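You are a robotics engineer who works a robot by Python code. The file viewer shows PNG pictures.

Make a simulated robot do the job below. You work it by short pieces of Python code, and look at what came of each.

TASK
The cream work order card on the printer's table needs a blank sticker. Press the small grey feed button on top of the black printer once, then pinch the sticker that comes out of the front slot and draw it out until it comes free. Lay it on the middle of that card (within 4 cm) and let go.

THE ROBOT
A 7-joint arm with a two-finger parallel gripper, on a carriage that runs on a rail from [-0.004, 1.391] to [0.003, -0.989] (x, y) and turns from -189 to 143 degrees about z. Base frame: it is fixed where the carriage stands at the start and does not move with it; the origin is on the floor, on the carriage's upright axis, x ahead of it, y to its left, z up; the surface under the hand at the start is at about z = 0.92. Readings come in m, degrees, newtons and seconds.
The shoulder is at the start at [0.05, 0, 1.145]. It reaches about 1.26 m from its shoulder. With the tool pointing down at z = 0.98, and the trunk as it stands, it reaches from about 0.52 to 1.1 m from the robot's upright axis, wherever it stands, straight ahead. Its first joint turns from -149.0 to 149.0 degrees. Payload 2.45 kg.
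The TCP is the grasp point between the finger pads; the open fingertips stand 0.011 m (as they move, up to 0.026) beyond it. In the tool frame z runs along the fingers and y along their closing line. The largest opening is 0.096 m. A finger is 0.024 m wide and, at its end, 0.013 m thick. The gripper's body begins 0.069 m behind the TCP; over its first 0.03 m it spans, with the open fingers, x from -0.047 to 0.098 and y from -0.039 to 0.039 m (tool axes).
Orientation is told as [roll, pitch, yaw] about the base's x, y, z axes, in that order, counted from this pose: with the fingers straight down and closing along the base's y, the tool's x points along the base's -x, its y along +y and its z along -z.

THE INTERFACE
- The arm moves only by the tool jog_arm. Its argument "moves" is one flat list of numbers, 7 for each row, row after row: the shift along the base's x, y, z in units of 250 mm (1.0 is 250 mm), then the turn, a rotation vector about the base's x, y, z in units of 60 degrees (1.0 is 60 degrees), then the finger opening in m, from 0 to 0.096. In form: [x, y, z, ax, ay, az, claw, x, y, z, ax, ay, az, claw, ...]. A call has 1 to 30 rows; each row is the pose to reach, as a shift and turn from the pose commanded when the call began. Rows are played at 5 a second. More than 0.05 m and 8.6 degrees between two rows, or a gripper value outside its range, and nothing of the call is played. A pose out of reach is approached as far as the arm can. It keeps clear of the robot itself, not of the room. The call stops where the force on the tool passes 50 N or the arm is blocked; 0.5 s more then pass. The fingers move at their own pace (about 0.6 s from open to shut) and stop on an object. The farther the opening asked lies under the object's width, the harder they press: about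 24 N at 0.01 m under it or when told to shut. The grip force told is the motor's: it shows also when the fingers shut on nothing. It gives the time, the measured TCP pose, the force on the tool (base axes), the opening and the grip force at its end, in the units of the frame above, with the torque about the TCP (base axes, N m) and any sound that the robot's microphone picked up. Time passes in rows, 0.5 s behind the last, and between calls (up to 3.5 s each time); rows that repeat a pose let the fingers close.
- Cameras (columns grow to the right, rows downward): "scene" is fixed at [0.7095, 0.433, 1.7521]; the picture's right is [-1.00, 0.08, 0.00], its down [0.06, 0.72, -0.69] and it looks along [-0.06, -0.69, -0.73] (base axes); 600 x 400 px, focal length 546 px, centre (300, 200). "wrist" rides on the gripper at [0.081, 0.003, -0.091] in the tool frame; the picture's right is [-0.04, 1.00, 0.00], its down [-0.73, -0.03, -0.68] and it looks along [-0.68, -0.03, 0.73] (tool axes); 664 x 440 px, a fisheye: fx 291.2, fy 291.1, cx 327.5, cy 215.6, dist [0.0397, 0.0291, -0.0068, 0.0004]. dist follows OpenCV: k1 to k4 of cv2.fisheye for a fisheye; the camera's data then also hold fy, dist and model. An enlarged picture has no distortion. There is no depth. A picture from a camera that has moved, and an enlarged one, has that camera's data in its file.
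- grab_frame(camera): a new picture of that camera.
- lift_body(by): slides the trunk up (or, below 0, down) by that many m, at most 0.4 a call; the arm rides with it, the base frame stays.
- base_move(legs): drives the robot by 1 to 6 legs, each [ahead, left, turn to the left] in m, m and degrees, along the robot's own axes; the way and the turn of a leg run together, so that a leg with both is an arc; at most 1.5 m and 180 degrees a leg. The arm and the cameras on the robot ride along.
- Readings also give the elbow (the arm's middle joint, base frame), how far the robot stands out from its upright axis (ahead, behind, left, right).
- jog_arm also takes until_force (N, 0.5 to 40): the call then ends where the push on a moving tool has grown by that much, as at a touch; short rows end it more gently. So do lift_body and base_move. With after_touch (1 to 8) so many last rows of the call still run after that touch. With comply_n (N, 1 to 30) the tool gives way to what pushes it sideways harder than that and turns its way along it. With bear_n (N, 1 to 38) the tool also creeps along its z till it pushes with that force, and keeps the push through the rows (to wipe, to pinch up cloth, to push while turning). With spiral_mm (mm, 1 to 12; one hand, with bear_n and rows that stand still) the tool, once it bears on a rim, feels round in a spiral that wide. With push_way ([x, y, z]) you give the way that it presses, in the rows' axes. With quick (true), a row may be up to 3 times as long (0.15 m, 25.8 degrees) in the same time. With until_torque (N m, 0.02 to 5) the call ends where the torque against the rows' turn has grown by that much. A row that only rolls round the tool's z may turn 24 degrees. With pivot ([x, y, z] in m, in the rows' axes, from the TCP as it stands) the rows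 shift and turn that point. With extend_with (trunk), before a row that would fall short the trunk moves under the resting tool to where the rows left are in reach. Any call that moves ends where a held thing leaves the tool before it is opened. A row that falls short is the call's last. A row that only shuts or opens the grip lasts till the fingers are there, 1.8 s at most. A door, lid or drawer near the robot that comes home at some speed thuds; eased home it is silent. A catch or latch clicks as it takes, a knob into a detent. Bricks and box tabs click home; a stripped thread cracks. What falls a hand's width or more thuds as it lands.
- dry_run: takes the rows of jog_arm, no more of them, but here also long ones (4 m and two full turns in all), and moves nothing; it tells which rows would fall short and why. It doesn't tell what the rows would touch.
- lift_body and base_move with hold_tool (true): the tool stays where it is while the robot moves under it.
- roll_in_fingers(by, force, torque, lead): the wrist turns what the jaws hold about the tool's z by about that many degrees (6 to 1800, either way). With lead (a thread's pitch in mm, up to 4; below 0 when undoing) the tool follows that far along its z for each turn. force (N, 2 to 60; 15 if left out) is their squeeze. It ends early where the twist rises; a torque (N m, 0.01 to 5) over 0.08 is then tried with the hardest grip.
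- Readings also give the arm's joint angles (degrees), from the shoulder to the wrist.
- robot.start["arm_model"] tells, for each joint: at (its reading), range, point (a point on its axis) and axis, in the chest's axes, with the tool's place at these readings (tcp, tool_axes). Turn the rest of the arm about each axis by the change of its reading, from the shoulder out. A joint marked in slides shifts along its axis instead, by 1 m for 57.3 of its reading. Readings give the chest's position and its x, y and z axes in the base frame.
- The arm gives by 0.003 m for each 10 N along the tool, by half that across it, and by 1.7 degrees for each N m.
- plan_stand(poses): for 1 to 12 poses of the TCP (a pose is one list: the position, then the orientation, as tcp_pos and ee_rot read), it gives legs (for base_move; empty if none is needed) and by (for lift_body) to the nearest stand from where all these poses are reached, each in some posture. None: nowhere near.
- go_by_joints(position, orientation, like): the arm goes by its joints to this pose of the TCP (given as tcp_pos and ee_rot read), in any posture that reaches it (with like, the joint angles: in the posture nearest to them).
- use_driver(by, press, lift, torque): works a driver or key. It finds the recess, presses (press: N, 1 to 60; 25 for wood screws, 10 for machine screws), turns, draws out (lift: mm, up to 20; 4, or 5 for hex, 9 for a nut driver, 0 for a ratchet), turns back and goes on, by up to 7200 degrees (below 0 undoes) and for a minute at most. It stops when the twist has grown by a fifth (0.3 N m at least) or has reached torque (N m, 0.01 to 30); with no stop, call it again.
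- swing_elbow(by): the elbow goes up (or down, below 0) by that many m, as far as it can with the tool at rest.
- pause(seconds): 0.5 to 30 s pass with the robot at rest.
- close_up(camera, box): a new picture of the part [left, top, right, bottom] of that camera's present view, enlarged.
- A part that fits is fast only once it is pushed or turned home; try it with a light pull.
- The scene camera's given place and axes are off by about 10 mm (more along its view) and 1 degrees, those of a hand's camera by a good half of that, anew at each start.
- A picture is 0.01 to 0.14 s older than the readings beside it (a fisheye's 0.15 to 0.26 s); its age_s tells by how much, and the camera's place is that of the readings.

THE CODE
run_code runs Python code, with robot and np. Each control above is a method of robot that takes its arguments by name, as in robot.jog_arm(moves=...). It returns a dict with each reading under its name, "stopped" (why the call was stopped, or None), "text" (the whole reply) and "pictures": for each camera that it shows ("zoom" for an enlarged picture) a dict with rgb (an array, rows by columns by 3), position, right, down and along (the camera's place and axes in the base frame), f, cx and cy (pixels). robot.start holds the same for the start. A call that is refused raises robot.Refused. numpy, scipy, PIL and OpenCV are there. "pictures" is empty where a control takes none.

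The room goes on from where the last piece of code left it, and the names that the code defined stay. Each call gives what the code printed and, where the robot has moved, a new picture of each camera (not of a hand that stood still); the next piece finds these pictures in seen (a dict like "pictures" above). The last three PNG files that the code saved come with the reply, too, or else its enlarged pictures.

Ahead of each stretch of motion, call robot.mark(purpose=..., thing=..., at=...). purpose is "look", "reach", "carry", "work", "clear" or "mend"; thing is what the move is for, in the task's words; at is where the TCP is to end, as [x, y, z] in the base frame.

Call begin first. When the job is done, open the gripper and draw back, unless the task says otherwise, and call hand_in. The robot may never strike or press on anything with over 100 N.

Request:
begin()

```text
The code runs in /workdir/runs/start0.
t: 0.0
tcp_pos: [0.6189, -0.0774, 1.0006]
ee_rot: [0.0, 0.0, 0.0]
contact_force: [-0.2, 0.0, 0.3]
moment: [-0.01, -0.02, -0.01]
grip_width: 0.0958
grip_force: 0.1
joint angles: [7.7, 97.1, 4.2, 2.6, 0.0, -97.1, -7.7]
elbow: [0.5201, -0.0639, 1.2012]
trunk travel left (down, up): [-0.65, 0.06]
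robot x, y, heading: [0.0031, 0.0005, -0.1]
stands out: [0.666, 0.267, 1.601, 1.2]
chest position: [0.0004, 0.0003, 1.1449]
chest axes: [[1.0, 0.0, 0.0], [0.0, 1.0, 0.0], [0.0, 0.0, 1.0]]
at 0 s; pictures: scene, wrist
```

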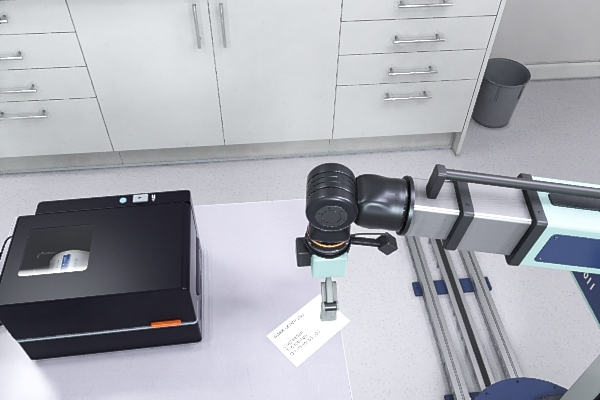

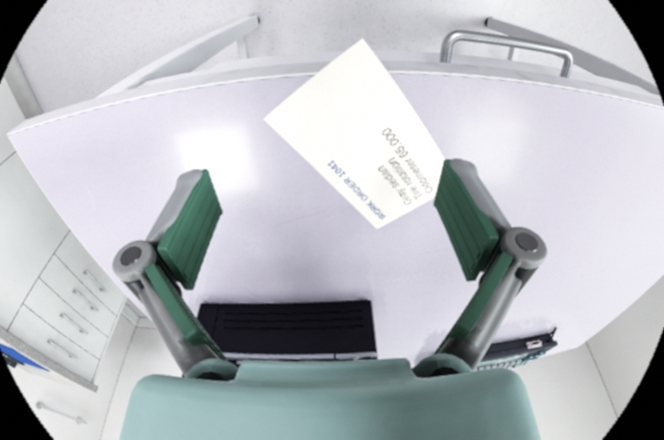

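```python
print(robot.start.keys())
for k,v in robot.start.items():
    if k not in ('pictures','text'): print(k, v)
for c,p in robot.start['pictures'].items():
    print(c, {k:v for k,v in p.items() if k!='rgb'})
from PIL import Image
z1=robot.close_up(camera='scene', box=[0,170,240,370])
z2=robot.close_up(camera='scene', box=[100,175,200,235])
z3=robot.close_up(camera='scene', box=[250,280,370,380])
print(z1['text'])
```

```text
dict_keys(['stopped', 'text', 't', 'tcp_pos', 'ee_rot', 'contact_force', 'moment', 'grip_width', 'grip_force', 'joint angles', 'elbow', 'trunk travel left (down, up)', 'robot x, y, heading', 'stands out', 'chest position', 'chest axes', 'pictures', 'arm_model'])
stopped None
t 0.0
tcp_pos [0.6189, -0.0774, 1.0006]
ee_rot [0.0, 0.0, 0.0]
contact_force [-0.2, 0.0, 0.3]
moment [-0.01, -0.02, -0.01]
grip_width 0.0958
grip_force 0.1
joint angles [7.7, 97.1, 4.2, 2.6, 0.0, -97.1, -7.7]
elbow [0.5201, -0.0639, 1.2012]
trunk travel left (down, up) [-0.65, 0.06]
robot x, y, heading [0.0031, 0.0005, -0.1]
stands out [0.666, 0.267, 1.601, 1.2]
chest position [0.0004, 0.0003, 1.1449]
chest axes [[1.0, 0.0, 0.0], [0.0, 1.0, 0.0], [0.0, 0.0, 1.0]]
arm_model {'at': [7.67, 97.12, 4.18, 2.6, 0.0, -97.12, -7.67], 'range': [[-147.0, 147.0], [38.0, 138.0], [0.0, 17.0], [0.0, 17.0], [-164.0, 164.0], [-115.0, 115.0], [-172.0, 172.0]], 'point': [[0.05, 0.0, -0.13], [0.05, 0.0, 0.0], [0.4561, -0.0547, 0.0512], [0.5203, -0.0633, 0.0593], [0.5203, -0.0633, 0.0593], [0.6187, -0.0766, 0.0717], [0.6187, -0.0766, 0.0067]], 'axis': [[0.0, 0.0, -1.0], [-0.1334, -0.9911, 0.0], [0.9834, -0.1324, 0.1239], [0.9834, -0.1324, 0.1239], [0.9834, -0.1324, 0.1239], [-0.1334, -0.9911, 0.0001], [0.0, -0.0001, -1.0]], 'slides': [False, False, True, True, False, False, False], 'tcp': [0.6187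, -0.0766, -0.1449], 'tool_axes': [[-1.0, 0.0, 0.0], [0.0, 1.0, -0.0001], [0.0, -0.0001, -1.0]]}
scene {'position': array([0.7095, 0.433 , 1.7521]), 'right': array([-0.9966,  0.0829,  0.    ]), 'down': array([ 0.0602,  0.7235, -0.6877]), 'along': array([-0.057 , -0.6853, -0.726 ]), 'f': 545.9, 'cx': 300.0, 'cy': 200.0, 'age_s': 0.051}
wrist {'position': array([ 0.5374, -0.0725,  1.0908]), 'right': array([3.960e-02, 9.992e-01, 4.000e-04]), 'down': array([ 0.734 , -0.0294,  0.6784]), 'along': array([ 0.678 , -0.0265, -0.7346]), 'f': 291.2, 'cx': 327.5, 'cy': 215.6, 'fy': 291.1, 'dist': array([ 0.0397,  0.0291, -0.0068,  0.0004]), 'model': 'fisheye', 'age_s': 0.193}
2.00 times; it has an f, cx and cy of its own
at 0 s; pictures: 002_zoom.png, 003_zoom.png, 004_zoom.png
```

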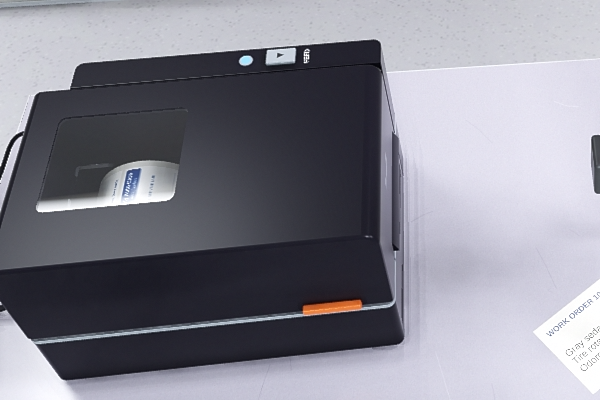

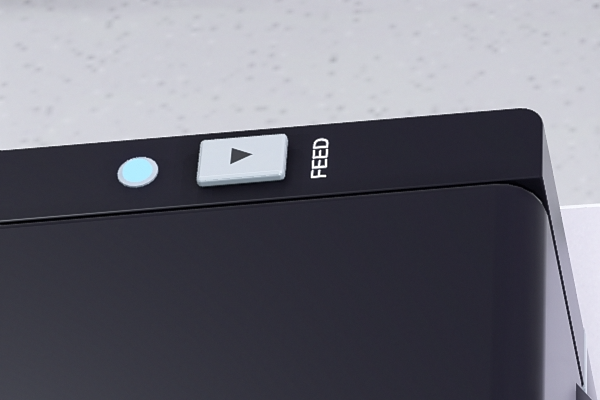

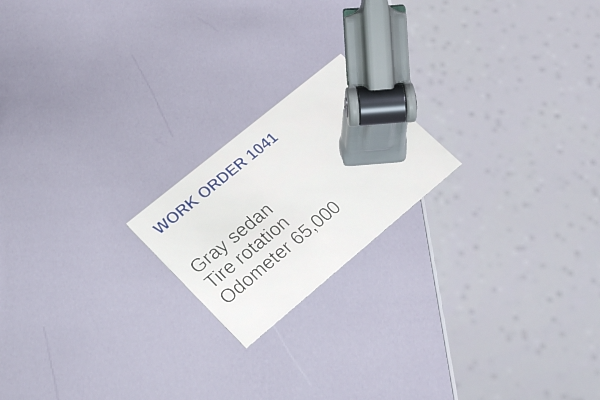

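```python
import cv2
from PIL import Image
def ray(p,u,v):
    if p.get('model')=='fisheye':
        K=np.array([[p['f'],0,p['cx']],[0,p['fy'],p['cy']],[0,0,1.]])
        x,y=(u-p['cx'])/p['f'],(v-p['cy'])/p['fy']
        td=np.hypot(x,y); k=p['dist']; th=td
        for _ in range(20):
            f=th*(1+k[0]*th**2+k[1]*th**4+k[2]*th**6+k[3]*th**8)-td
            df=1+3*k[0]*th**2+5*k[1]*th**4+7*k[2]*th**6+9*k[3]*th**8
            th-=f/df
        s=np.sin(th)/max(td,1e-9)
        d=np.array(p['right'])*x*s+np.array(p['down'])*y*s+np.array(p['along'])*np.cos(th)
    else:
        d=np.array(p['right'])*(u-p['cx'])/p['f']+np.array(p['down'])*(v-p['cy'])/p['f']+np.array(p['along'])
    return np.array(p['position']),d/np.linalg.norm(d)
def onz(p,u,v,z):
    o,d=ray(p,u,v); return o+d*(z-o[2])/d[2]
def onx(p,u,v,x):
    o,d=ray(p,u,v); return o+d*(x-o[0])/d[0]
def proj(p,P):
    q=np.array(P)-np.array(p['position'])
    x,y,z=q@np.array(p['right']),q@np.array(p['down']),q@np.array(p['along'])
    if p.get('model')=='fisheye':
        r=np.hypot(x,y); th=np.arctan2(r,z); k=p['dist']
        td=th*(1+k[0]*th**2+k[1]*th**4+k[2]*th**6+k[3]*th**8)
        return np.array([p['cx']+p['f']*td*x/r,p['cy']+p['fy']*td*y/r])
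    return np.array([p['cx']+p['f']*x/z,p['cy']+p['f']*y/z])
def tri(*rs):
    A=np.zeros((3,3));b=np.zeros(3)
    for o,d in rs:
        M=np.eye(3)-np.outer(d,d);A+=M;b+=M@o
    P=np.linalg.solve(A,b)
    return P,[float(np.linalg.norm(np.cross(P-o,d))) for o,d in rs]
np.set_printoptions(precision=4,suppress=True)
S0=robot.start['pictures']['scene'];W0=robot.start['pictures']['wrist']
Zs1=z1['pictures']['zoom'];Zs2=z2['pictures']['zoom'];Zs3=z3['pictures']['zoom']
w1=robot.close_up(camera='wrist', box=[180,260,400,400])['pictures']['zoom']
w2=robot.close_up(camera='wrist', box=[220,20,520,240])['pictures']['zoom']
Zs4=robot.close_up(camera='scene', box=[140,220,260,350])['pictures']['zoom']
for p in (w1,w2,Zs4): print({k:v for k,v in p.items() if k!='rgb'}, p['rgb'].shape)
```

```text
{'position': array([ 0.5374, -0.0725,  1.0908]), 'right': array([0.0396, 0.9992, 0.0004]), 'down': array([ 0.734 , -0.0294,  0.6784]), 'along': array([ 0.678 , -0.0265, -0.7346]), 'f': 729.2, 'cx': 454.3, 'cy': -8.6, 'age_s': 0.193} (664, 664, 3)
{'position': array([ 0.5374, -0.0725,  1.0908]), 'right': array([0.0396, 0.9992, 0.0004]), 'down': array([ 0.734 , -0.0294,  0.6784]), 'along': array([ 0.678 , -0.0265, -0.7346]), 'f': 500.6, 'cx': 221.9, 'cy': 532.4, 'age_s': 0.193} (664, 664, 3)
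{'position': array([0.7095, 0.433 , 1.7521]), 'right': array([-0.9966,  0.0829,  0.    ]), 'down': array([ 0.0602,  0.7235, -0.6877]), 'along': array([-0.057 , -0.6853, -0.726 ]), 'f': 1679.7, 'cx': 607.7, 'cy': -61.5, 'age_s': 0.051} (400, 600, 3)
at 0 s; pictures: 005_zoom.png, 006_zoom.png, 007_zoom.png
```

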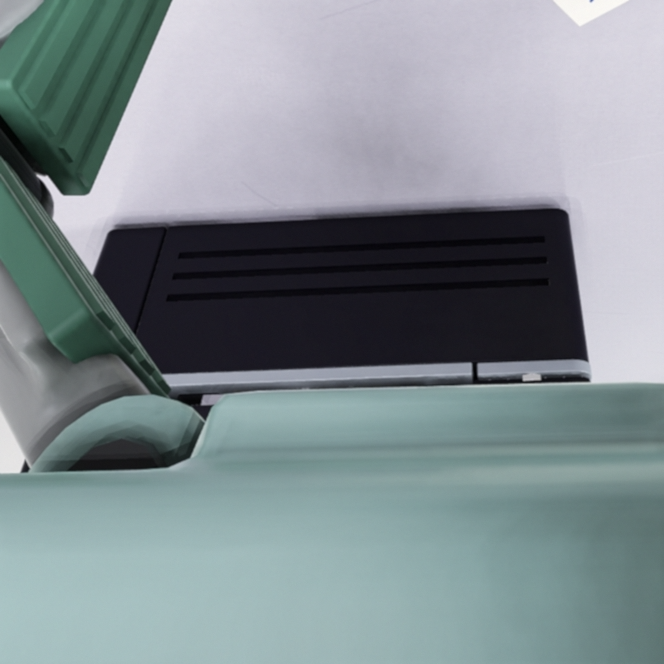

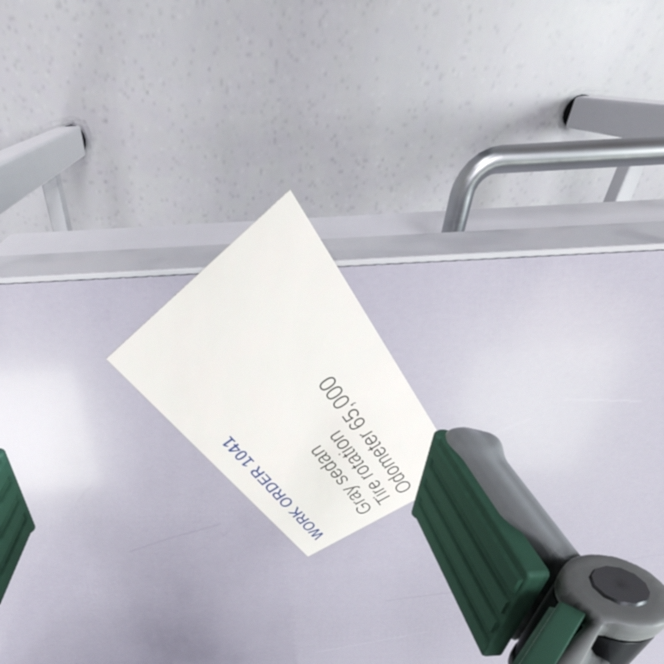

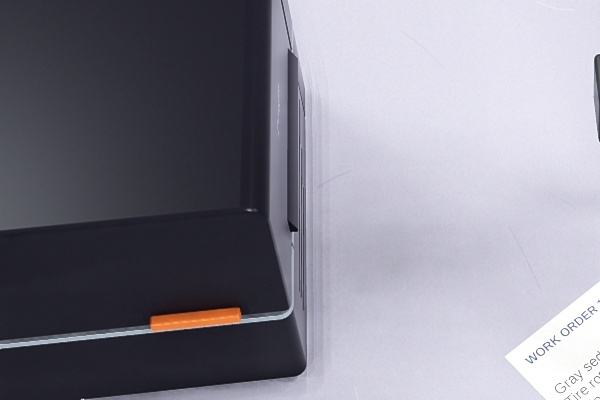

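```python
cs={'A(WORK)':((126,223),(309,556)),'B(1041)':((341,54),(107,358)),'C(over)':((462,163),(290,190))}
for k,(a,b) in cs.items():
    P,e=tri(ray(Zs3,*a),ray(w2,*b)); print(k,P,e, onz(Zs3,*a,0.92), onz(w2,*b,0.92))
print('D',onz(Zs3,247,348,0.92))
print('printer front bottom wrist',onz(w1,110,229,0.92),onz(w1,566,208,0.92))
print('printer bottom scene',onz(Zs1,403,343,0.92),onz(Zs1,63,379,0.92), onz(Zs4,305,373,0.92))
print('seam corner',tri(ray(Zs4,291,312),ray(w1,588,372)))
for z in (1.05,1.08,1.1,1.12,1.14):
    print(z,'button',onz(Zs2,242,158,z),'top front near',onz(Zs1,375,237,z),'top far',onz(Zs1,380,42,z))
print('table edge',onz(Zs3,455,400,0.92),onz(Zs3,422,200,0.92),onz(w2,0,284,0.92),onz(w2,664,251,0.92))
```

```text
A(WORK) [ 0.7243 -0.0391  0.9135] [0.005409537636623364, 0.005409537636623513] [ 0.7272 -0.0405  0.92  ] [ 0.7123 -0.037   0.92  ]
B(1041) [ 0.6223 -0.125   0.9006] [0.005393112911014524, 0.005393112911014601] [ 0.627  -0.1176  0.92  ] [ 0.6101 -0.1157  0.92  ]
C(over) [ 0.5721 -0.0568  0.9144] [0.008663391106627324, 0.008663391106627392] [ 0.5807 -0.0575  0.92  ] [ 0.5632 -0.054   0.92  ]
D [0.6805 0.0203 0.92  ]
printer front bottom wrist [ 0.8361 -0.2413  0.92  ] [ 0.8265 -0.0347  0.92  ]
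printer bottom scene [ 0.8369 -0.0388  0.92  ] [ 1.1141 -0.029   0.92  ] [ 0.8367 -0.0393  0.92  ]
seam corner (array([ 0.8344, -0.035 ,  0.9864]), [0.0021777505578270255, 0.002177750557826969])
1.05 button [ 0.9369 -0.2582  1.05  ] top front near [ 0.8421 -0.0575  1.05  ] top far [ 0.8498 -0.2684  1.05  ]
1.08 button [ 0.9271 -0.2286  1.08  ] top front near [ 0.8364 -0.0365  1.08  ] top far [ 0.8438 -0.2384  1.08  ]
1.1 button [ 0.9207 -0.2089  1.1   ] top front near [ 0.8326 -0.0226  1.1   ] top far [ 0.8398 -0.2184  1.1   ]
1.12 button [ 0.9142 -0.1892  1.12  ] top front near [ 0.8289 -0.0086  1.12  ] top far [ 0.8358 -0.1985  1.12  ]
1.14 button [ 0.9077 -0.1696  1.14  ] top front near [0.8251 0.0054 1.14  ] top far [ 0.8318 -0.1785  1.14  ]
table edge [0.5993 0.0493 0.92  ] [ 0.6005 -0.041   0.92  ] [ 0.5846 -0.145   0.92  ] [0.5834 0.0611 0.92  ]
at 0 s; pictures: none, as the robot has not moved
```

```python
from scipy.spatial.transform import Rotation as Rot, Slerp
R0=np.diag([-1.,1,-1])
def Rof(rpy): return Rot.from_euler('xyz',rpy,degrees=True).as_matrix()@R0
def rpyof(R): return Rot.from_matrix(R@R0.T).as_euler('xyz',degrees=True)
tcp=np.array(robot.start['tcp_pos'])
for dx in (-0.012,0.012):
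    print(proj(Zs3,tcp+[dx,0.061,-0.011]),proj(Zs3,tcp+[dx,0.048,-0.011]),proj(Zs3,tcp+[dx,-0.048,-0.011]))
print(onz(Zs3,342,165,0.9896),onz(Zs3,405,161,0.9896))
for dx in (-0.012,0.012):
    print(proj(W0,tcp+[dx,0.048,-0.011]),proj(W0,tcp+[dx,-0.048,-0.011]))
a=robot.close_up(camera='scene', box=[280,230,400,330])
b=robot.close_up(camera='wrist', box=[140,140,280,300])
c=robot.close_up(camera='wrist', box=[410,140,550,300])
r=robot.dry_run(moves=[0.14/.25,-0.08/.25,0.14/.25,0,0,0,0, 0.305/.25,-0.15/.25,0.14/.25,0,0,0,0, 0.305/.25,-0.15/.25,0.09/.25,0,0,0,0])
print(r['text'])
```

```text
[423.6218 165.997 ] [419.2729 137.6193] [389.7044 -55.3235]
[363.5725 170.4076] [359.8283 141.9406] [334.374  -51.5849]
[ 0.6392 -0.0195  0.9896] [ 0.614  -0.0192  0.9896]
[433.3056 171.9122] [214.4022 179.333 ]
[423.928  212.9343] [228.0451 218.6924]
every row is in reach
at 0 s; pictures: scene, wrist, 008_zoom.png, 009_zoom.png, 010_zoom.png
```

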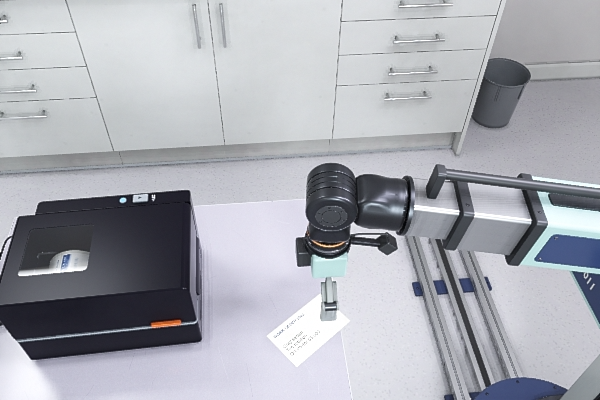

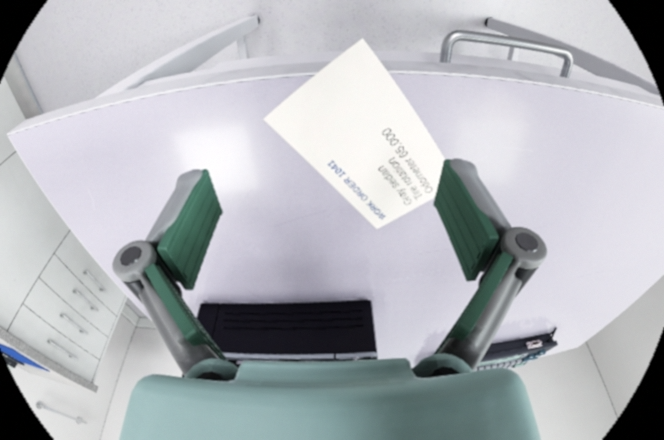

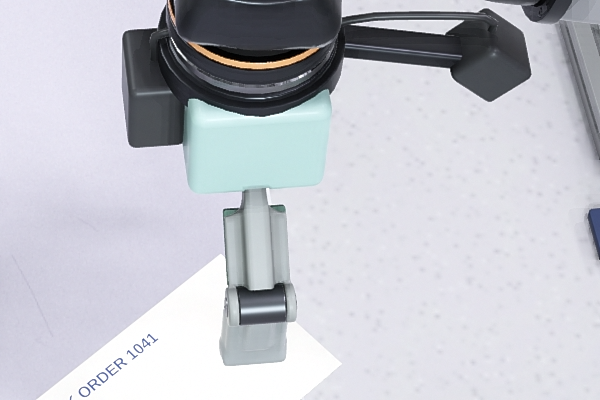

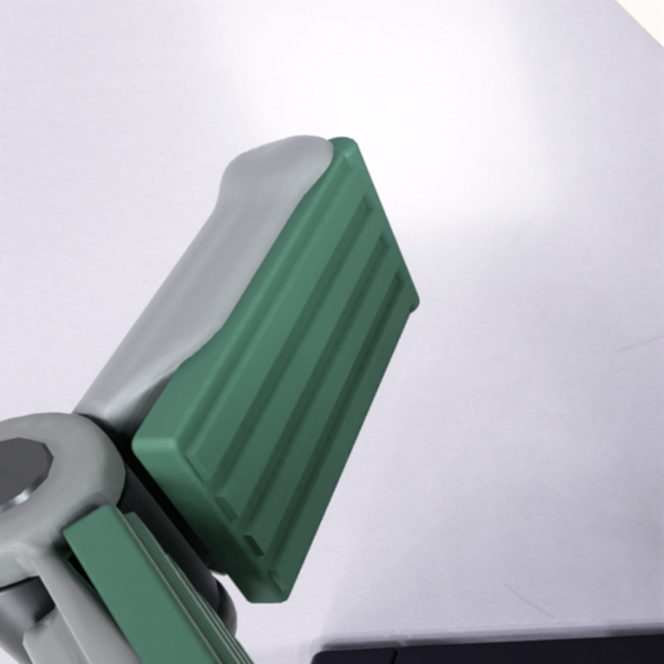

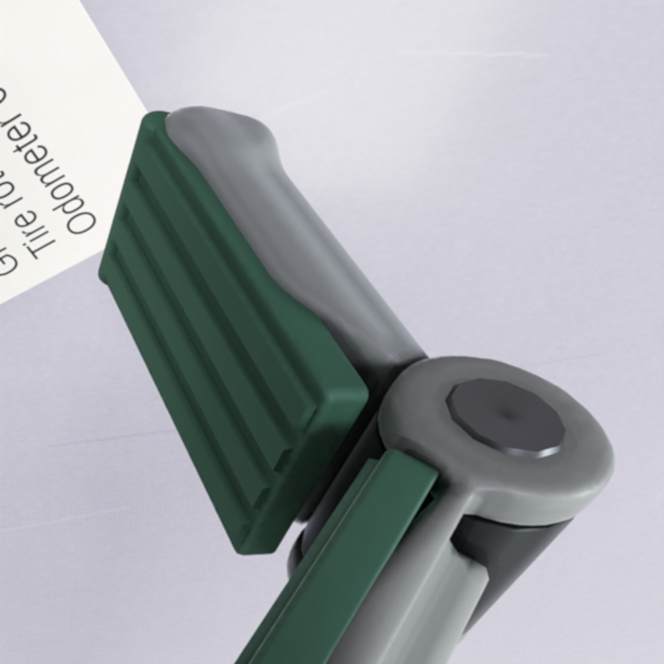

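```python
from scipy.interpolate import CubicSpline
state={'p':np.array(robot.start['tcp_pos']),'R':Rof(robot.start['ee_rot']),'g':0.096}
def make_rows(wps,n,p0=None,Rs=None,g0=None,ease=True):
    # wps: list of (pos,R,grip); smooth path through them
    p0=state['p'] if p0 is None else p0; Rs=state['R'] if Rs is None else Rs; g0=state['g'] if g0 is None else g0
    P=np.array([p0]+[w[0] for w in wps],float); RR=Rot.from_matrix(np.array([Rs]+[w[1] for w in wps])); G=np.array([g0]+[w[2] for w in wps])
    d=[max(np.linalg.norm(P[i+1]-P[i])/0.05,(RR[i+1]*RR[i].inv()).magnitude()/np.radians(8.6),1e-3) for i in range(len(wps))]
    s=np.r_[0,np.cumsum(d)];s/=s[-1]
    t=np.arange(1,n+1)/n
    if ease: t=0.5*t+0.5*(0.5-0.5*np.cos(np.pi*t))
    t=np.clip(t,0,1)
    ps=CubicSpline(s,P,bc_type='natural')(t) if len(wps)>1 else P[0]+np.outer(t,P[1]-P[0])
    rs=Slerp(s,RR)(t); gs=np.interp(t,s,G)
    rows=[np.r_[(ps[i]-p0)/0.25,np.degrees((rs[i]*RR[0].inv()).as_rotvec())/60,np.clip(gs[i],0,0.096)] for i in range(n)]
    return np.array(rows)
log=[]
def show(r):
    for k in ('stopped','t','tcp_pos','ee_rot','contact_force','moment','grip_width','grip_force','joint angles','elbow','trunk travel left (down, up)'): print(k,r.get(k))
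def go(wps,n,**kw):
    rows=make_rows(wps,n,ease=kw.pop('ease',True))
    r=robot.jog_arm(moves=[float(x) for x in rows.ravel()],**kw)
    if r['stopped'] is None:
        state.update(p=np.array(wps[-1][0],float),R=wps[-1][1],g=wps[-1][2])
    else:
        state.update(p=np.array(r['tcp_pos']),R=Rof(r['ee_rot']),g=wps[-1][2])
    log.append(r); print(r['text']); return r
T=[0.76,-0.16,1.14]
robot.mark(purpose='reach',thing='feed button',at=T)
r1=go([(T,Rof([0,0,0]),0.0)],8)
```

```text
t: 2.2
tcp_pos: [0.7592, -0.1594, 1.1408]
ee_rot: [0.2, 0.1, 0.0]
contact_force: [1.1, 0.1, 0.8]
moment: [0.0, 0.02, 0.01]
grip_width: 0.0
grip_force: 19.3
joint angles: [12.8, 106.2, 9.3, 7.8, 0.2, -106.4, -12.8]
elbow: [0.6654, -0.1382, 1.3325]
joints allow a turn about the tool's z of: [180.0, -160.0]
trunk travel left (down, up): [-0.65, 0.06]
robot x, y, heading: [0.0031, 0.0005, -0.1]
stands out: [0.806, 0.267, 1.601, 1.2]
chest position: [0.0004, 0.0003, 1.1449]
chest axes: [[1.0, 0.0, 0.0], [0.0, 1.0, 0.0], [0.0, 0.0, 1.0]]
at 2 s; pictures: scene, wrist
```

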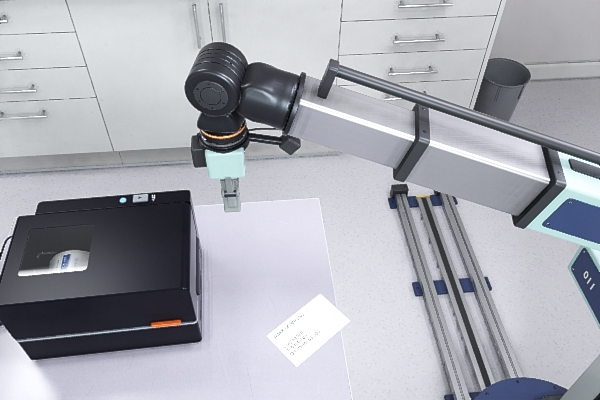

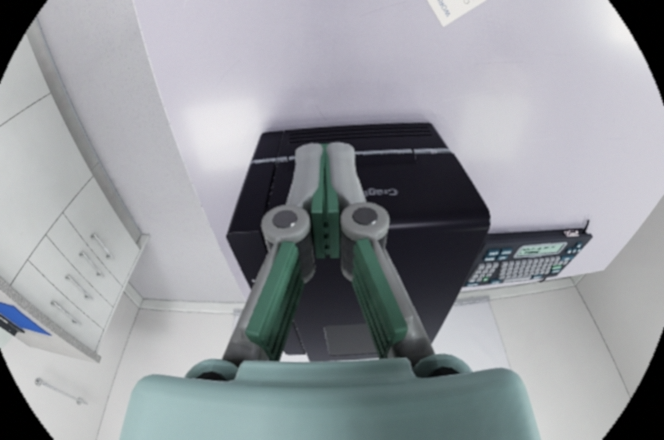

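```python
W1=seen['wrist'];S1=seen['scene']
w3=robot.close_up(camera='wrist', box=[215,100,345,300])['pictures']['zoom']
w4=robot.close_up(camera='wrist', box=[340,100,500,260])['pictures']['zoom']
Zs5=robot.close_up(camera='scene', box=[170,140,290,220])['pictures']['zoom']
Zs6=robot.close_up(camera='scene', box=[250,285,370,375])['pictures']['zoom']
for p in (W1,w3,w4,Zs5,Zs6): print({k:v for k,v in p.items() if k!='rgb'}, p['rgb'].shape)
Image.fromarray(w3['rgb']).save('a.png');Image.fromarray(w4['rgb']).save('b.png')
Image.fromarray(np.vstack([Zs5['rgb'],Zs6['rgb']])).save('c.png')
```

```text
{'position': array([ 0.678 , -0.1574,  1.2321]), 'right': array([0.0386, 0.9992, 0.0044]), 'down': array([ 0.7343, -0.0313,  0.6781]), 'along': array([ 0.6778, -0.023 , -0.7349]), 'f': 291.2, 'cx': 327.5, 'cy': 215.6, 'fy': 291.1, 'dist': array([ 0.0397,  0.0291, -0.0068,  0.0004]), 'model': 'fisheye', 'age_s': 0.204} (440, 664, 3)
{'position': array([ 0.678 , -0.1574,  1.2321]), 'right': array([0.0386, 0.9992, 0.0044]), 'down': array([ 0.7343, -0.0313,  0.6781]), 'along': array([ 0.6778, -0.023 , -0.7349]), 'f': 889.4, 'cx': 492.4, 'cy': 387.2, 'age_s': 0.204} (664, 664, 3)
{'position': array([ 0.678 , -0.1574,  1.2321]), 'right': array([0.0386, 0.9992, 0.0044]), 'down': array([ 0.7343, -0.0313,  0.6781]), 'along': array([ 0.6778, -0.023 , -0.7349]), 'f': 1021.5, 'cx': -44.4, 'cy': 481.7, 'age_s': 0.204} (664, 664, 3)
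{'position': array([0.7095, 0.433 , 1.7521]), 'right': array([-0.9966,  0.0829,  0.    ]), 'down': array([ 0.0602,  0.7235, -0.6877]), 'along': array([-0.057 , -0.6853, -0.726 ]), 'f': 2729.4, 'cx': 650.0, 'cy': 300.0, 'age_s': 0.095} (400, 600, 3)
{'position': array([0.7095, 0.433 , 1.7521]), 'right': array([-0.9966,  0.0829,  0.    ]), 'down': array([ 0.0602,  0.7235, -0.6877]), 'along': array([-0.057 , -0.6853, -0.726 ]), 'f': 2426.2, 'cx': 255.6, 'cy': -377.8, 'age_s': 0.095} (400, 600, 3)
at 2 s; pictures: a.png, b.png, c.png
```

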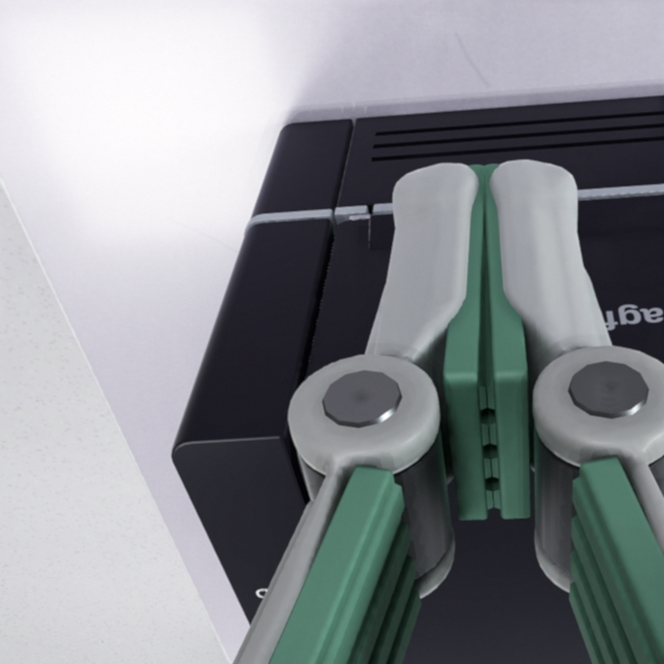

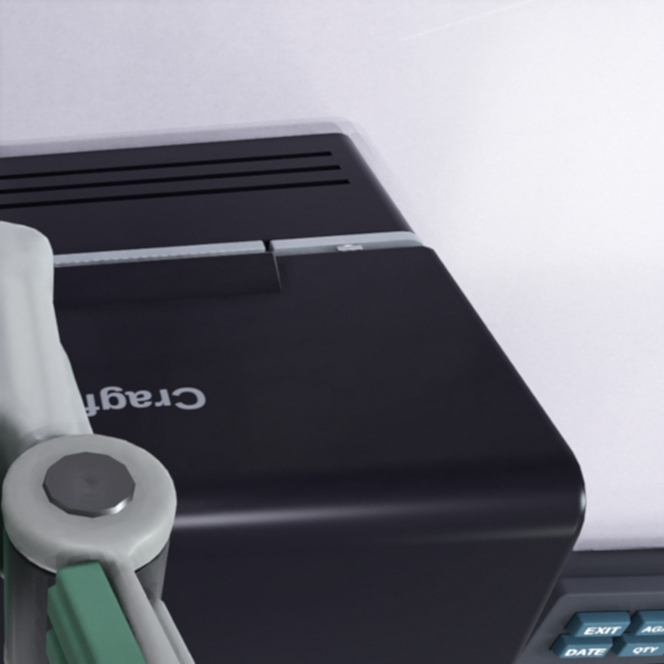

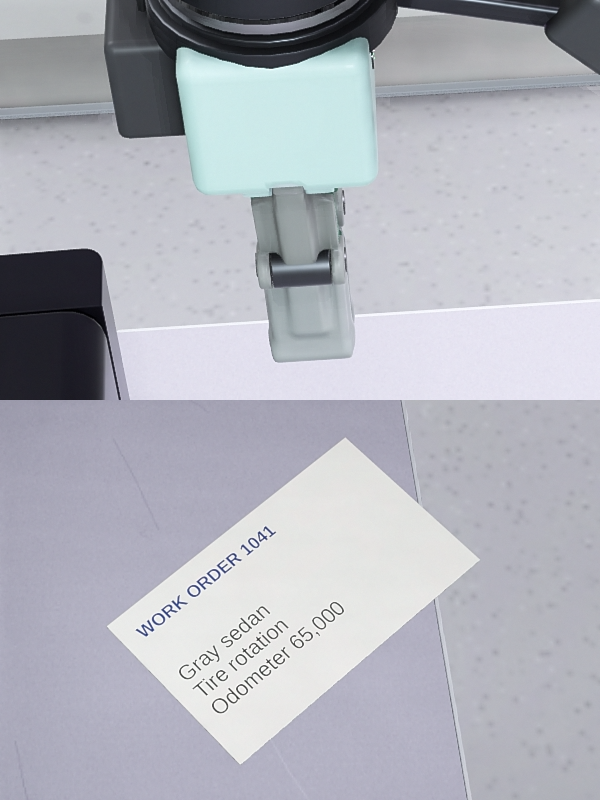

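```python
from scipy.optimize import least_squares
def tag(p,r): p['tcp']=np.array(r['tcp_pos']);p['Rt']=Rof(r['ee_rot']);return p
for p in (W0,w1,w2): tag(p,robot.start)
for p in (W1,w3,w4): tag(p,r1)
def corr(p,x):
    q=dict(p)
    if 'Rt' in p:
        Rt=p['Rt'];dR=Rot.from_rotvec(Rt@x[9:12]).as_matrix();dp=Rt@x[6:9]
    else:
        dR=Rot.from_rotvec(x[3:6]).as_matrix();dp=x[0:3]
    q['position']=np.array(p['position'])+dp
    for k in ('right','down','along'): q[k]=dR@np.array(p[k])
    return q
obs={'A':[(Zs6,107,226),(w2,309,556),(W1,444,26)],'B':[(Zs6,345,37),(w2,107,358)],'C':[(Zs6,480,160),(w2,290,190)],
'gapR':[(w1,475,363),(w4,269,241)],
'vR1':[(w1,545,239),(w4,331,153)],'vR2':[(w1,547,260),(w4,339,167)],'vR3':[(w1,549,282),(w4,349,181)],
'vL1':[(w1,179,255),(w3,376,134)],'vL2':[(w1,173,276),(w3,374,146)],'vL3':[(w1,167,297),(w3,372,159)],
'hoodR':[(w4,281,290),(Zs4,288,231)],
'panel':[(w3,280,437),(Zs2,543,179)],
}
for k,o in obs.items(): print(k,*tri(*[ray(*a) for a in o]))
tcp1=np.array(r1['tcp_pos'])
known=[(Zs3,373.5,163,tcp+[0,0.061,-0.011],0.003),(Zs5,313,360,tcp1+[0,0.013,-0.026],0.003)]
def fit(obs,known,extra=None):
    names=list(obs)
    X0=np.r_[np.zeros(12),np.concatenate([tri(*[ray(*a) for a in obs[k]])[0] for k in names])]
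    def res(X):
        x=X[:12];P=dict(zip(names,X[12:].reshape(-1,3)));r=[x[0:3]/0.008,x[3:6]/0.012,x[6:9]/0.004,x[9:12]/0.008]
        for k in names:
            for (p,u,v) in obs[k]:
                o,d=ray(corr(p,x),u,v);q=P[k]-o
                r.append(np.cross(q/np.linalg.norm(q),d)/(0.0025 if 'Rt' in p else 0.001))
        for (p,u,v,Q,s) in known:
            o,d=ray(corr(p,x),u,v);r.append(np.cross(Q-o,d)/s)
        r.append([(P['A'][2]-P['B'][2])/0.001,(P['A'][2]-P['C'][2])/0.001,(P['A'][2]-0.92)/0.005])
        if extra: r.append(extra(x,P))
        return np.concatenate(r)
    s=least_squares(res,X0)
    return s.x[:12],dict(zip(names,s.x[12:].reshape(-1,3))),s
X,P,s=fit(obs,known)
print(X,s.cost)
for k in P: print(k,P[k])
zt=P['panel'][2]
print('button',onz(corr(Zs2,X),242,158,zt+0.003))
print('tip',ray(corr(w3,X),484,165), onx(corr(w3,X),484,165,tcp1[0]-0.011))
```

```text
A [ 0.7171 -0.0381  0.9178] [0.010485509698358708, 0.0025338624012862508, 0.008671898160250003]
B [ 0.6224 -0.1252  0.9007] [0.005590098291617454, 0.005590098291617428]
C [ 0.5722 -0.0567  0.9138] [0.008604222061103279, 0.008604222061103164]
gapR [ 0.8206 -0.0766  0.986 ] [0.000623080989475603, 0.000623080989475566]
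vR1 [ 0.8192 -0.0468  0.9379] [0.0009762503815574201, 0.0009762503815575079]
vR2 [ 0.8194 -0.0469  0.947 ] [0.001011904441842461, 0.0010119044418423879]
vR3 [ 0.8191 -0.0468  0.9564] [0.0008477687900905289, 0.0008477687900905313]
vL1 [ 0.825  -0.2021  0.9388] [0.0011556685398101852, 0.0011556685398100193]
vL2 [ 0.8248 -0.202   0.9482] [0.001144941579550941, 0.001144941579551076]
vL3 [ 0.825  -0.2019  0.9569] [0.0010744902918050773, 0.0010744902918051]
hoodR [ 0.833  -0.0767  0.9982] [0.004541242314865142, 0.004541242314865316]
panel [ 0.8423 -0.219   1.0721] [0.0014793994892052461, 0.0014793994892054164]
[ 0.0014  0.0058  0.0113  0.0046  0.0066 -0.0116 -0.0054  0.0007  0.0049
 -0.0064 -0.0048  0.0057] 9.92625241160263
A [ 0.7165 -0.0368  0.9183]
B [ 0.615  -0.1138  0.9182]
C [ 0.5692 -0.0527  0.9182]
gapR [ 0.8272 -0.0761  0.9825]
vR1 [ 0.8264 -0.046   0.9345]
vR2 [ 0.8265 -0.0461  0.9436]
vR3 [ 0.8262 -0.0461  0.953 ]
vL1 [ 0.831  -0.2013  0.9345]
vL2 [ 0.8307 -0.2012  0.9438]
vL3 [ 0.8309 -0.2012  0.9526]
hoodR [ 0.8298 -0.0764  1.0012]
panel [ 0.8322 -0.2117  1.0816]
button [ 0.9172 -0.2245  1.0846]
tip (array([ 0.6834, -0.1567,  1.2272]), array([ 0.4833, -0.021 , -0.8752])) [ 0.7482 -0.1595  1.1099]
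at 2 s; pictures: none, as the robot has not moved
```

```python
T=[0.917,-0.224,1.160]
robot.mark(purpose='reach',thing='feed button',at=T)
r2=go([(T,Rof([0,0,0]),0.0)],7)
W2=tag(robot.grab_frame(camera='wrist')['pictures']['wrist'],r2)
w5=tag(robot.close_up(camera='wrist', box=[270,70,390,190])['pictures']['zoom'],r2)
Zs7=robot.close_up(camera='scene', box=[85,145,195,218])['pictures']['zoom']
```

```text
t: 4.2
tcp_pos: [0.9165, -0.2235, 1.1573]
ee_rot: [0.2, 0.1, 0.0]
contact_force: [-0.1, -0.4, -0.3]
moment: [0.01, -0.03, -0.02]
grip_width: 0.0
grip_force: 19.4
joint angles: [14.5, 104.4, 14.0, 12.6, 0.2, -104.6, -14.5]
elbow: [0.8226, -0.1994, 1.349]
joints allow a turn about the tool's z of: [180.0, -150.0]
trunk travel left (down, up): [-0.65, 0.06]
robot x, y, heading: [0.0031, 0.0005, -0.1]
stands out: [0.964, 0.267, 1.601, 1.2]
chest position: [0.0004, 0.0003, 1.1449]
chest axes: [[1.0, 0.0, 0.0], [0.0, 1.0, 0.0], [0.0, 0.0, 1.0]]
at 4 s; pictures: scene, wrist, 021_zoom.png, 022_zoom.png
```

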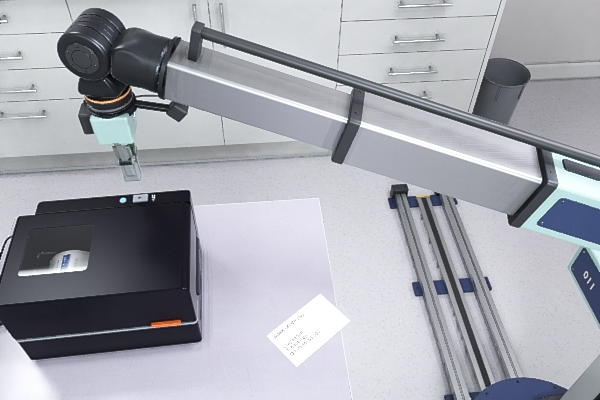

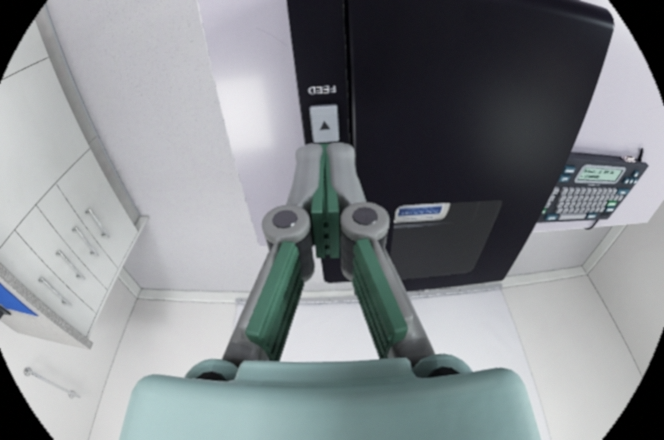

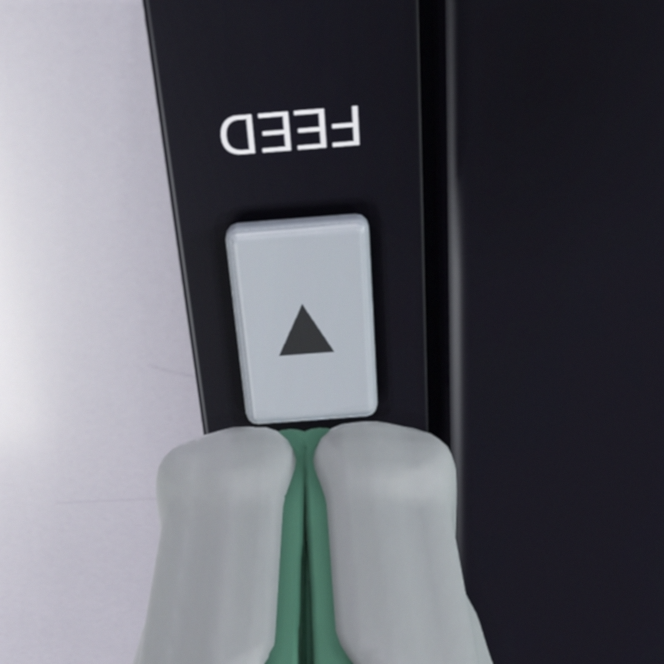

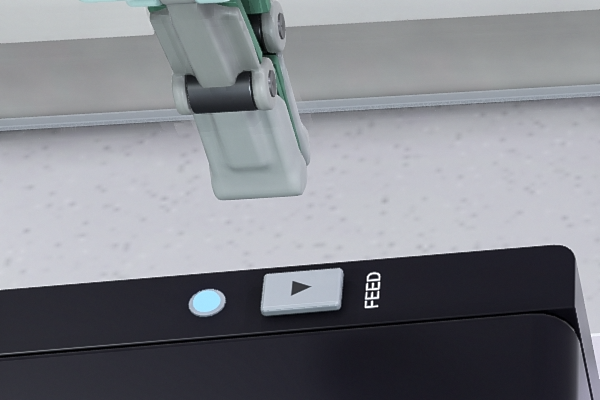

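```python
obs['tri']=[(w5,302,305),(Zs7,311,287),(Zs2,252,155)]
obs['tri2']=[(w5,279,356),(Zs7,293,281)]
obs['tri3']=[(w5,334,351),(Zs7,292,296)]
obs['F']=[(w5,359,146),(Zs7,365,308)]
tcp2=np.array(r2['tcp_pos'])
known.append((Zs7,259,197,tcp2+[0,0.013,-0.026],0.003))
X,P,s=fit(obs,known)
print(X,s.cost)
for k in P: print(k,P[k])
zb=P['tri'][2]
cn=[onz(corr(w5,X),u,v,zb) for u,v in ((228,226),(368,217),(379,415),(247,424))]
print(np.array(cn),np.mean(cn,0))
print('tip',onx(corr(w5,X),305,428,tcp2[0]-0.011)-tcp2)
```

```text
[ 0.0026  0.0035  0.0095  0.007   0.009  -0.0115 -0.0053  0.0015  0.0059
 -0.0077 -0.0036  0.0042] 11.36497965200422
A [ 0.7157 -0.0356  0.9176]
B [ 0.6144 -0.1124  0.9176]
C [ 0.5687 -0.0517  0.9176]
gapR [ 0.8267 -0.0747  0.9813]
vR1 [ 0.8257 -0.0445  0.9333]
vR2 [ 0.8258 -0.0446  0.9424]
vR3 [ 0.8256 -0.0446  0.9518]
vL1 [ 0.8307 -0.1998  0.933 ]
vL2 [ 0.8304 -0.1997  0.9424]
vL3 [ 0.8306 -0.1997  0.9512]
hoodR [ 0.8289 -0.0751  1.0004]
panel [ 0.8315 -0.2102  1.0806]
tri [ 0.9124 -0.2211  1.0857]
tri2 [ 0.9183 -0.2241  1.0859]
tri3 [ 0.9179 -0.2176  1.086 ]
F [ 0.8961 -0.214   1.0824]
[[ 0.9028 -0.2288  1.0857]
 [ 0.9026 -0.2133  1.0857]
 [ 0.9266 -0.2125  1.0857]
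 [ 0.927  -0.2285  1.0857]] [ 0.9147 -0.2208  1.0857]
tip [-0.011   0.003  -0.0307]
at 4 s; pictures: none, as the robot has not moved
```

```python
T=[0.9155,-0.2235,1.125]
robot.mark(purpose='reach',thing='feed button',at=T)
state['p']=np.array([0.917,-0.224,1.160])
r3=go([(T,Rof([0,0,0]),0.0)],3)
robot.mark(purpose='work',thing='feed button',at=[0.9155,-0.2235,1.109])
dz=list(-np.arange(1,15)*0.0016)+[0.0,0.015]
rows=[[0,0,d/0.25,0,0,0,0.0] for d in dz]
r4=robot.jog_arm(moves=[float(x) for x in np.ravel(rows)],until_force=6,after_touch=2)
print(r4['text'])
```

```text
t: 5.3
tcp_pos: [0.9147, -0.222, 1.1248]
ee_rot: [0.2, 0.0, 0.0]
contact_force: [0.0, -0.2, -0.1]
moment: [0.01, 0.02, -0.02]
grip_width: 0.0
grip_force: 19.3
joint angles: [14.5, 102.4, 13.7, 12.3, 0.1, -102.5, -14.5]
elbow: [0.8196, -0.1992, 1.3205]
joints allow a turn about the tool's z of: [180.0, -150.0]
trunk travel left (down, up): [-0.65, 0.06]
robot x, y, heading: [0.0031, 0.0005, -0.1]
stands out: [0.962, 0.267, 1.601, 1.2]
chest position: [0.0003, 0.0003, 1.1449]
chest axes: [[1.0, 0.0, 0.0001], [0.0, 1.0, 0.0], [-0.0001, 0.0, 1.0]]
t: 9.4
tcp_pos: [0.916, -0.2235, 1.146]
ee_rot: [0.2, 0.0, 0.0]
contact_force: [-0.3, -0.1, -0.2]
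moment: [0.02, -0.03, 0.0]
grip_width: 0.0
grip_force: 19.5
joint angles: [14.5, 103.7, 13.9, 12.5, 0.1, -103.8, -14.5]
elbow: [0.8221, -0.2001, 1.3381]
joints allow a turn about the tool's z of: [180.0, -150.0]
a touch in row 13; it went on from row 15
trunk travel left (down, up): [-0.65, 0.06]
robot x, y, heading: [0.0031, 0.0005, -0.1]
stands out: [0.962, 0.267, 1.601, 1.2]
chest position: [0.0003, 0.0003, 1.1449]
chest axes: [[1.0, 0.0, 0.0001], [0.0, 1.0, 0.0], [-0.0001, 0.0, 1.0]]
heard: click
at 9 s; pictures: scene, wrist
```

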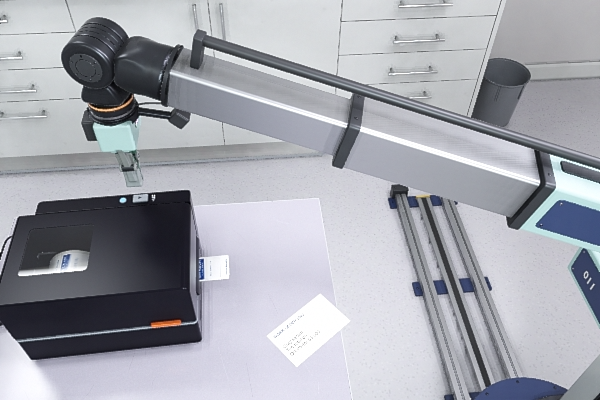

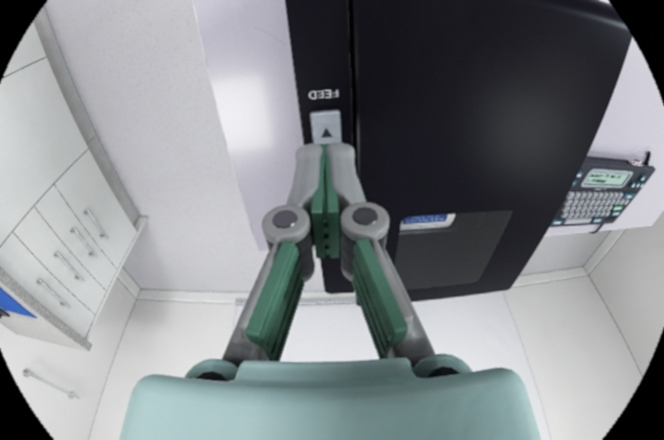

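```python
Zs8=robot.close_up(camera='scene', box=[165,235,265,302])['pictures']['zoom']
Zs9=robot.close_up(camera='scene', box=[165,235,265,302])['pictures']['zoom']
print({k:v for k,v in Zs8.items() if k!='rgb'})
Image.fromarray(Zs8['rgb']).resize((1200,800),Image.LANCZOS).save('a.png')
```

```text
{'position': array([0.7095, 0.433 , 1.7521]), 'right': array([-0.9966,  0.0829,  0.    ]), 'down': array([ 0.0602,  0.7235, -0.6877]), 'along': array([-0.057 , -0.6853, -0.726 ]), 'f': 3259.0, 'cx': 807.5, 'cy': -209.0, 'age_s': 0.091}
at 9 s; pictures: a.png
```

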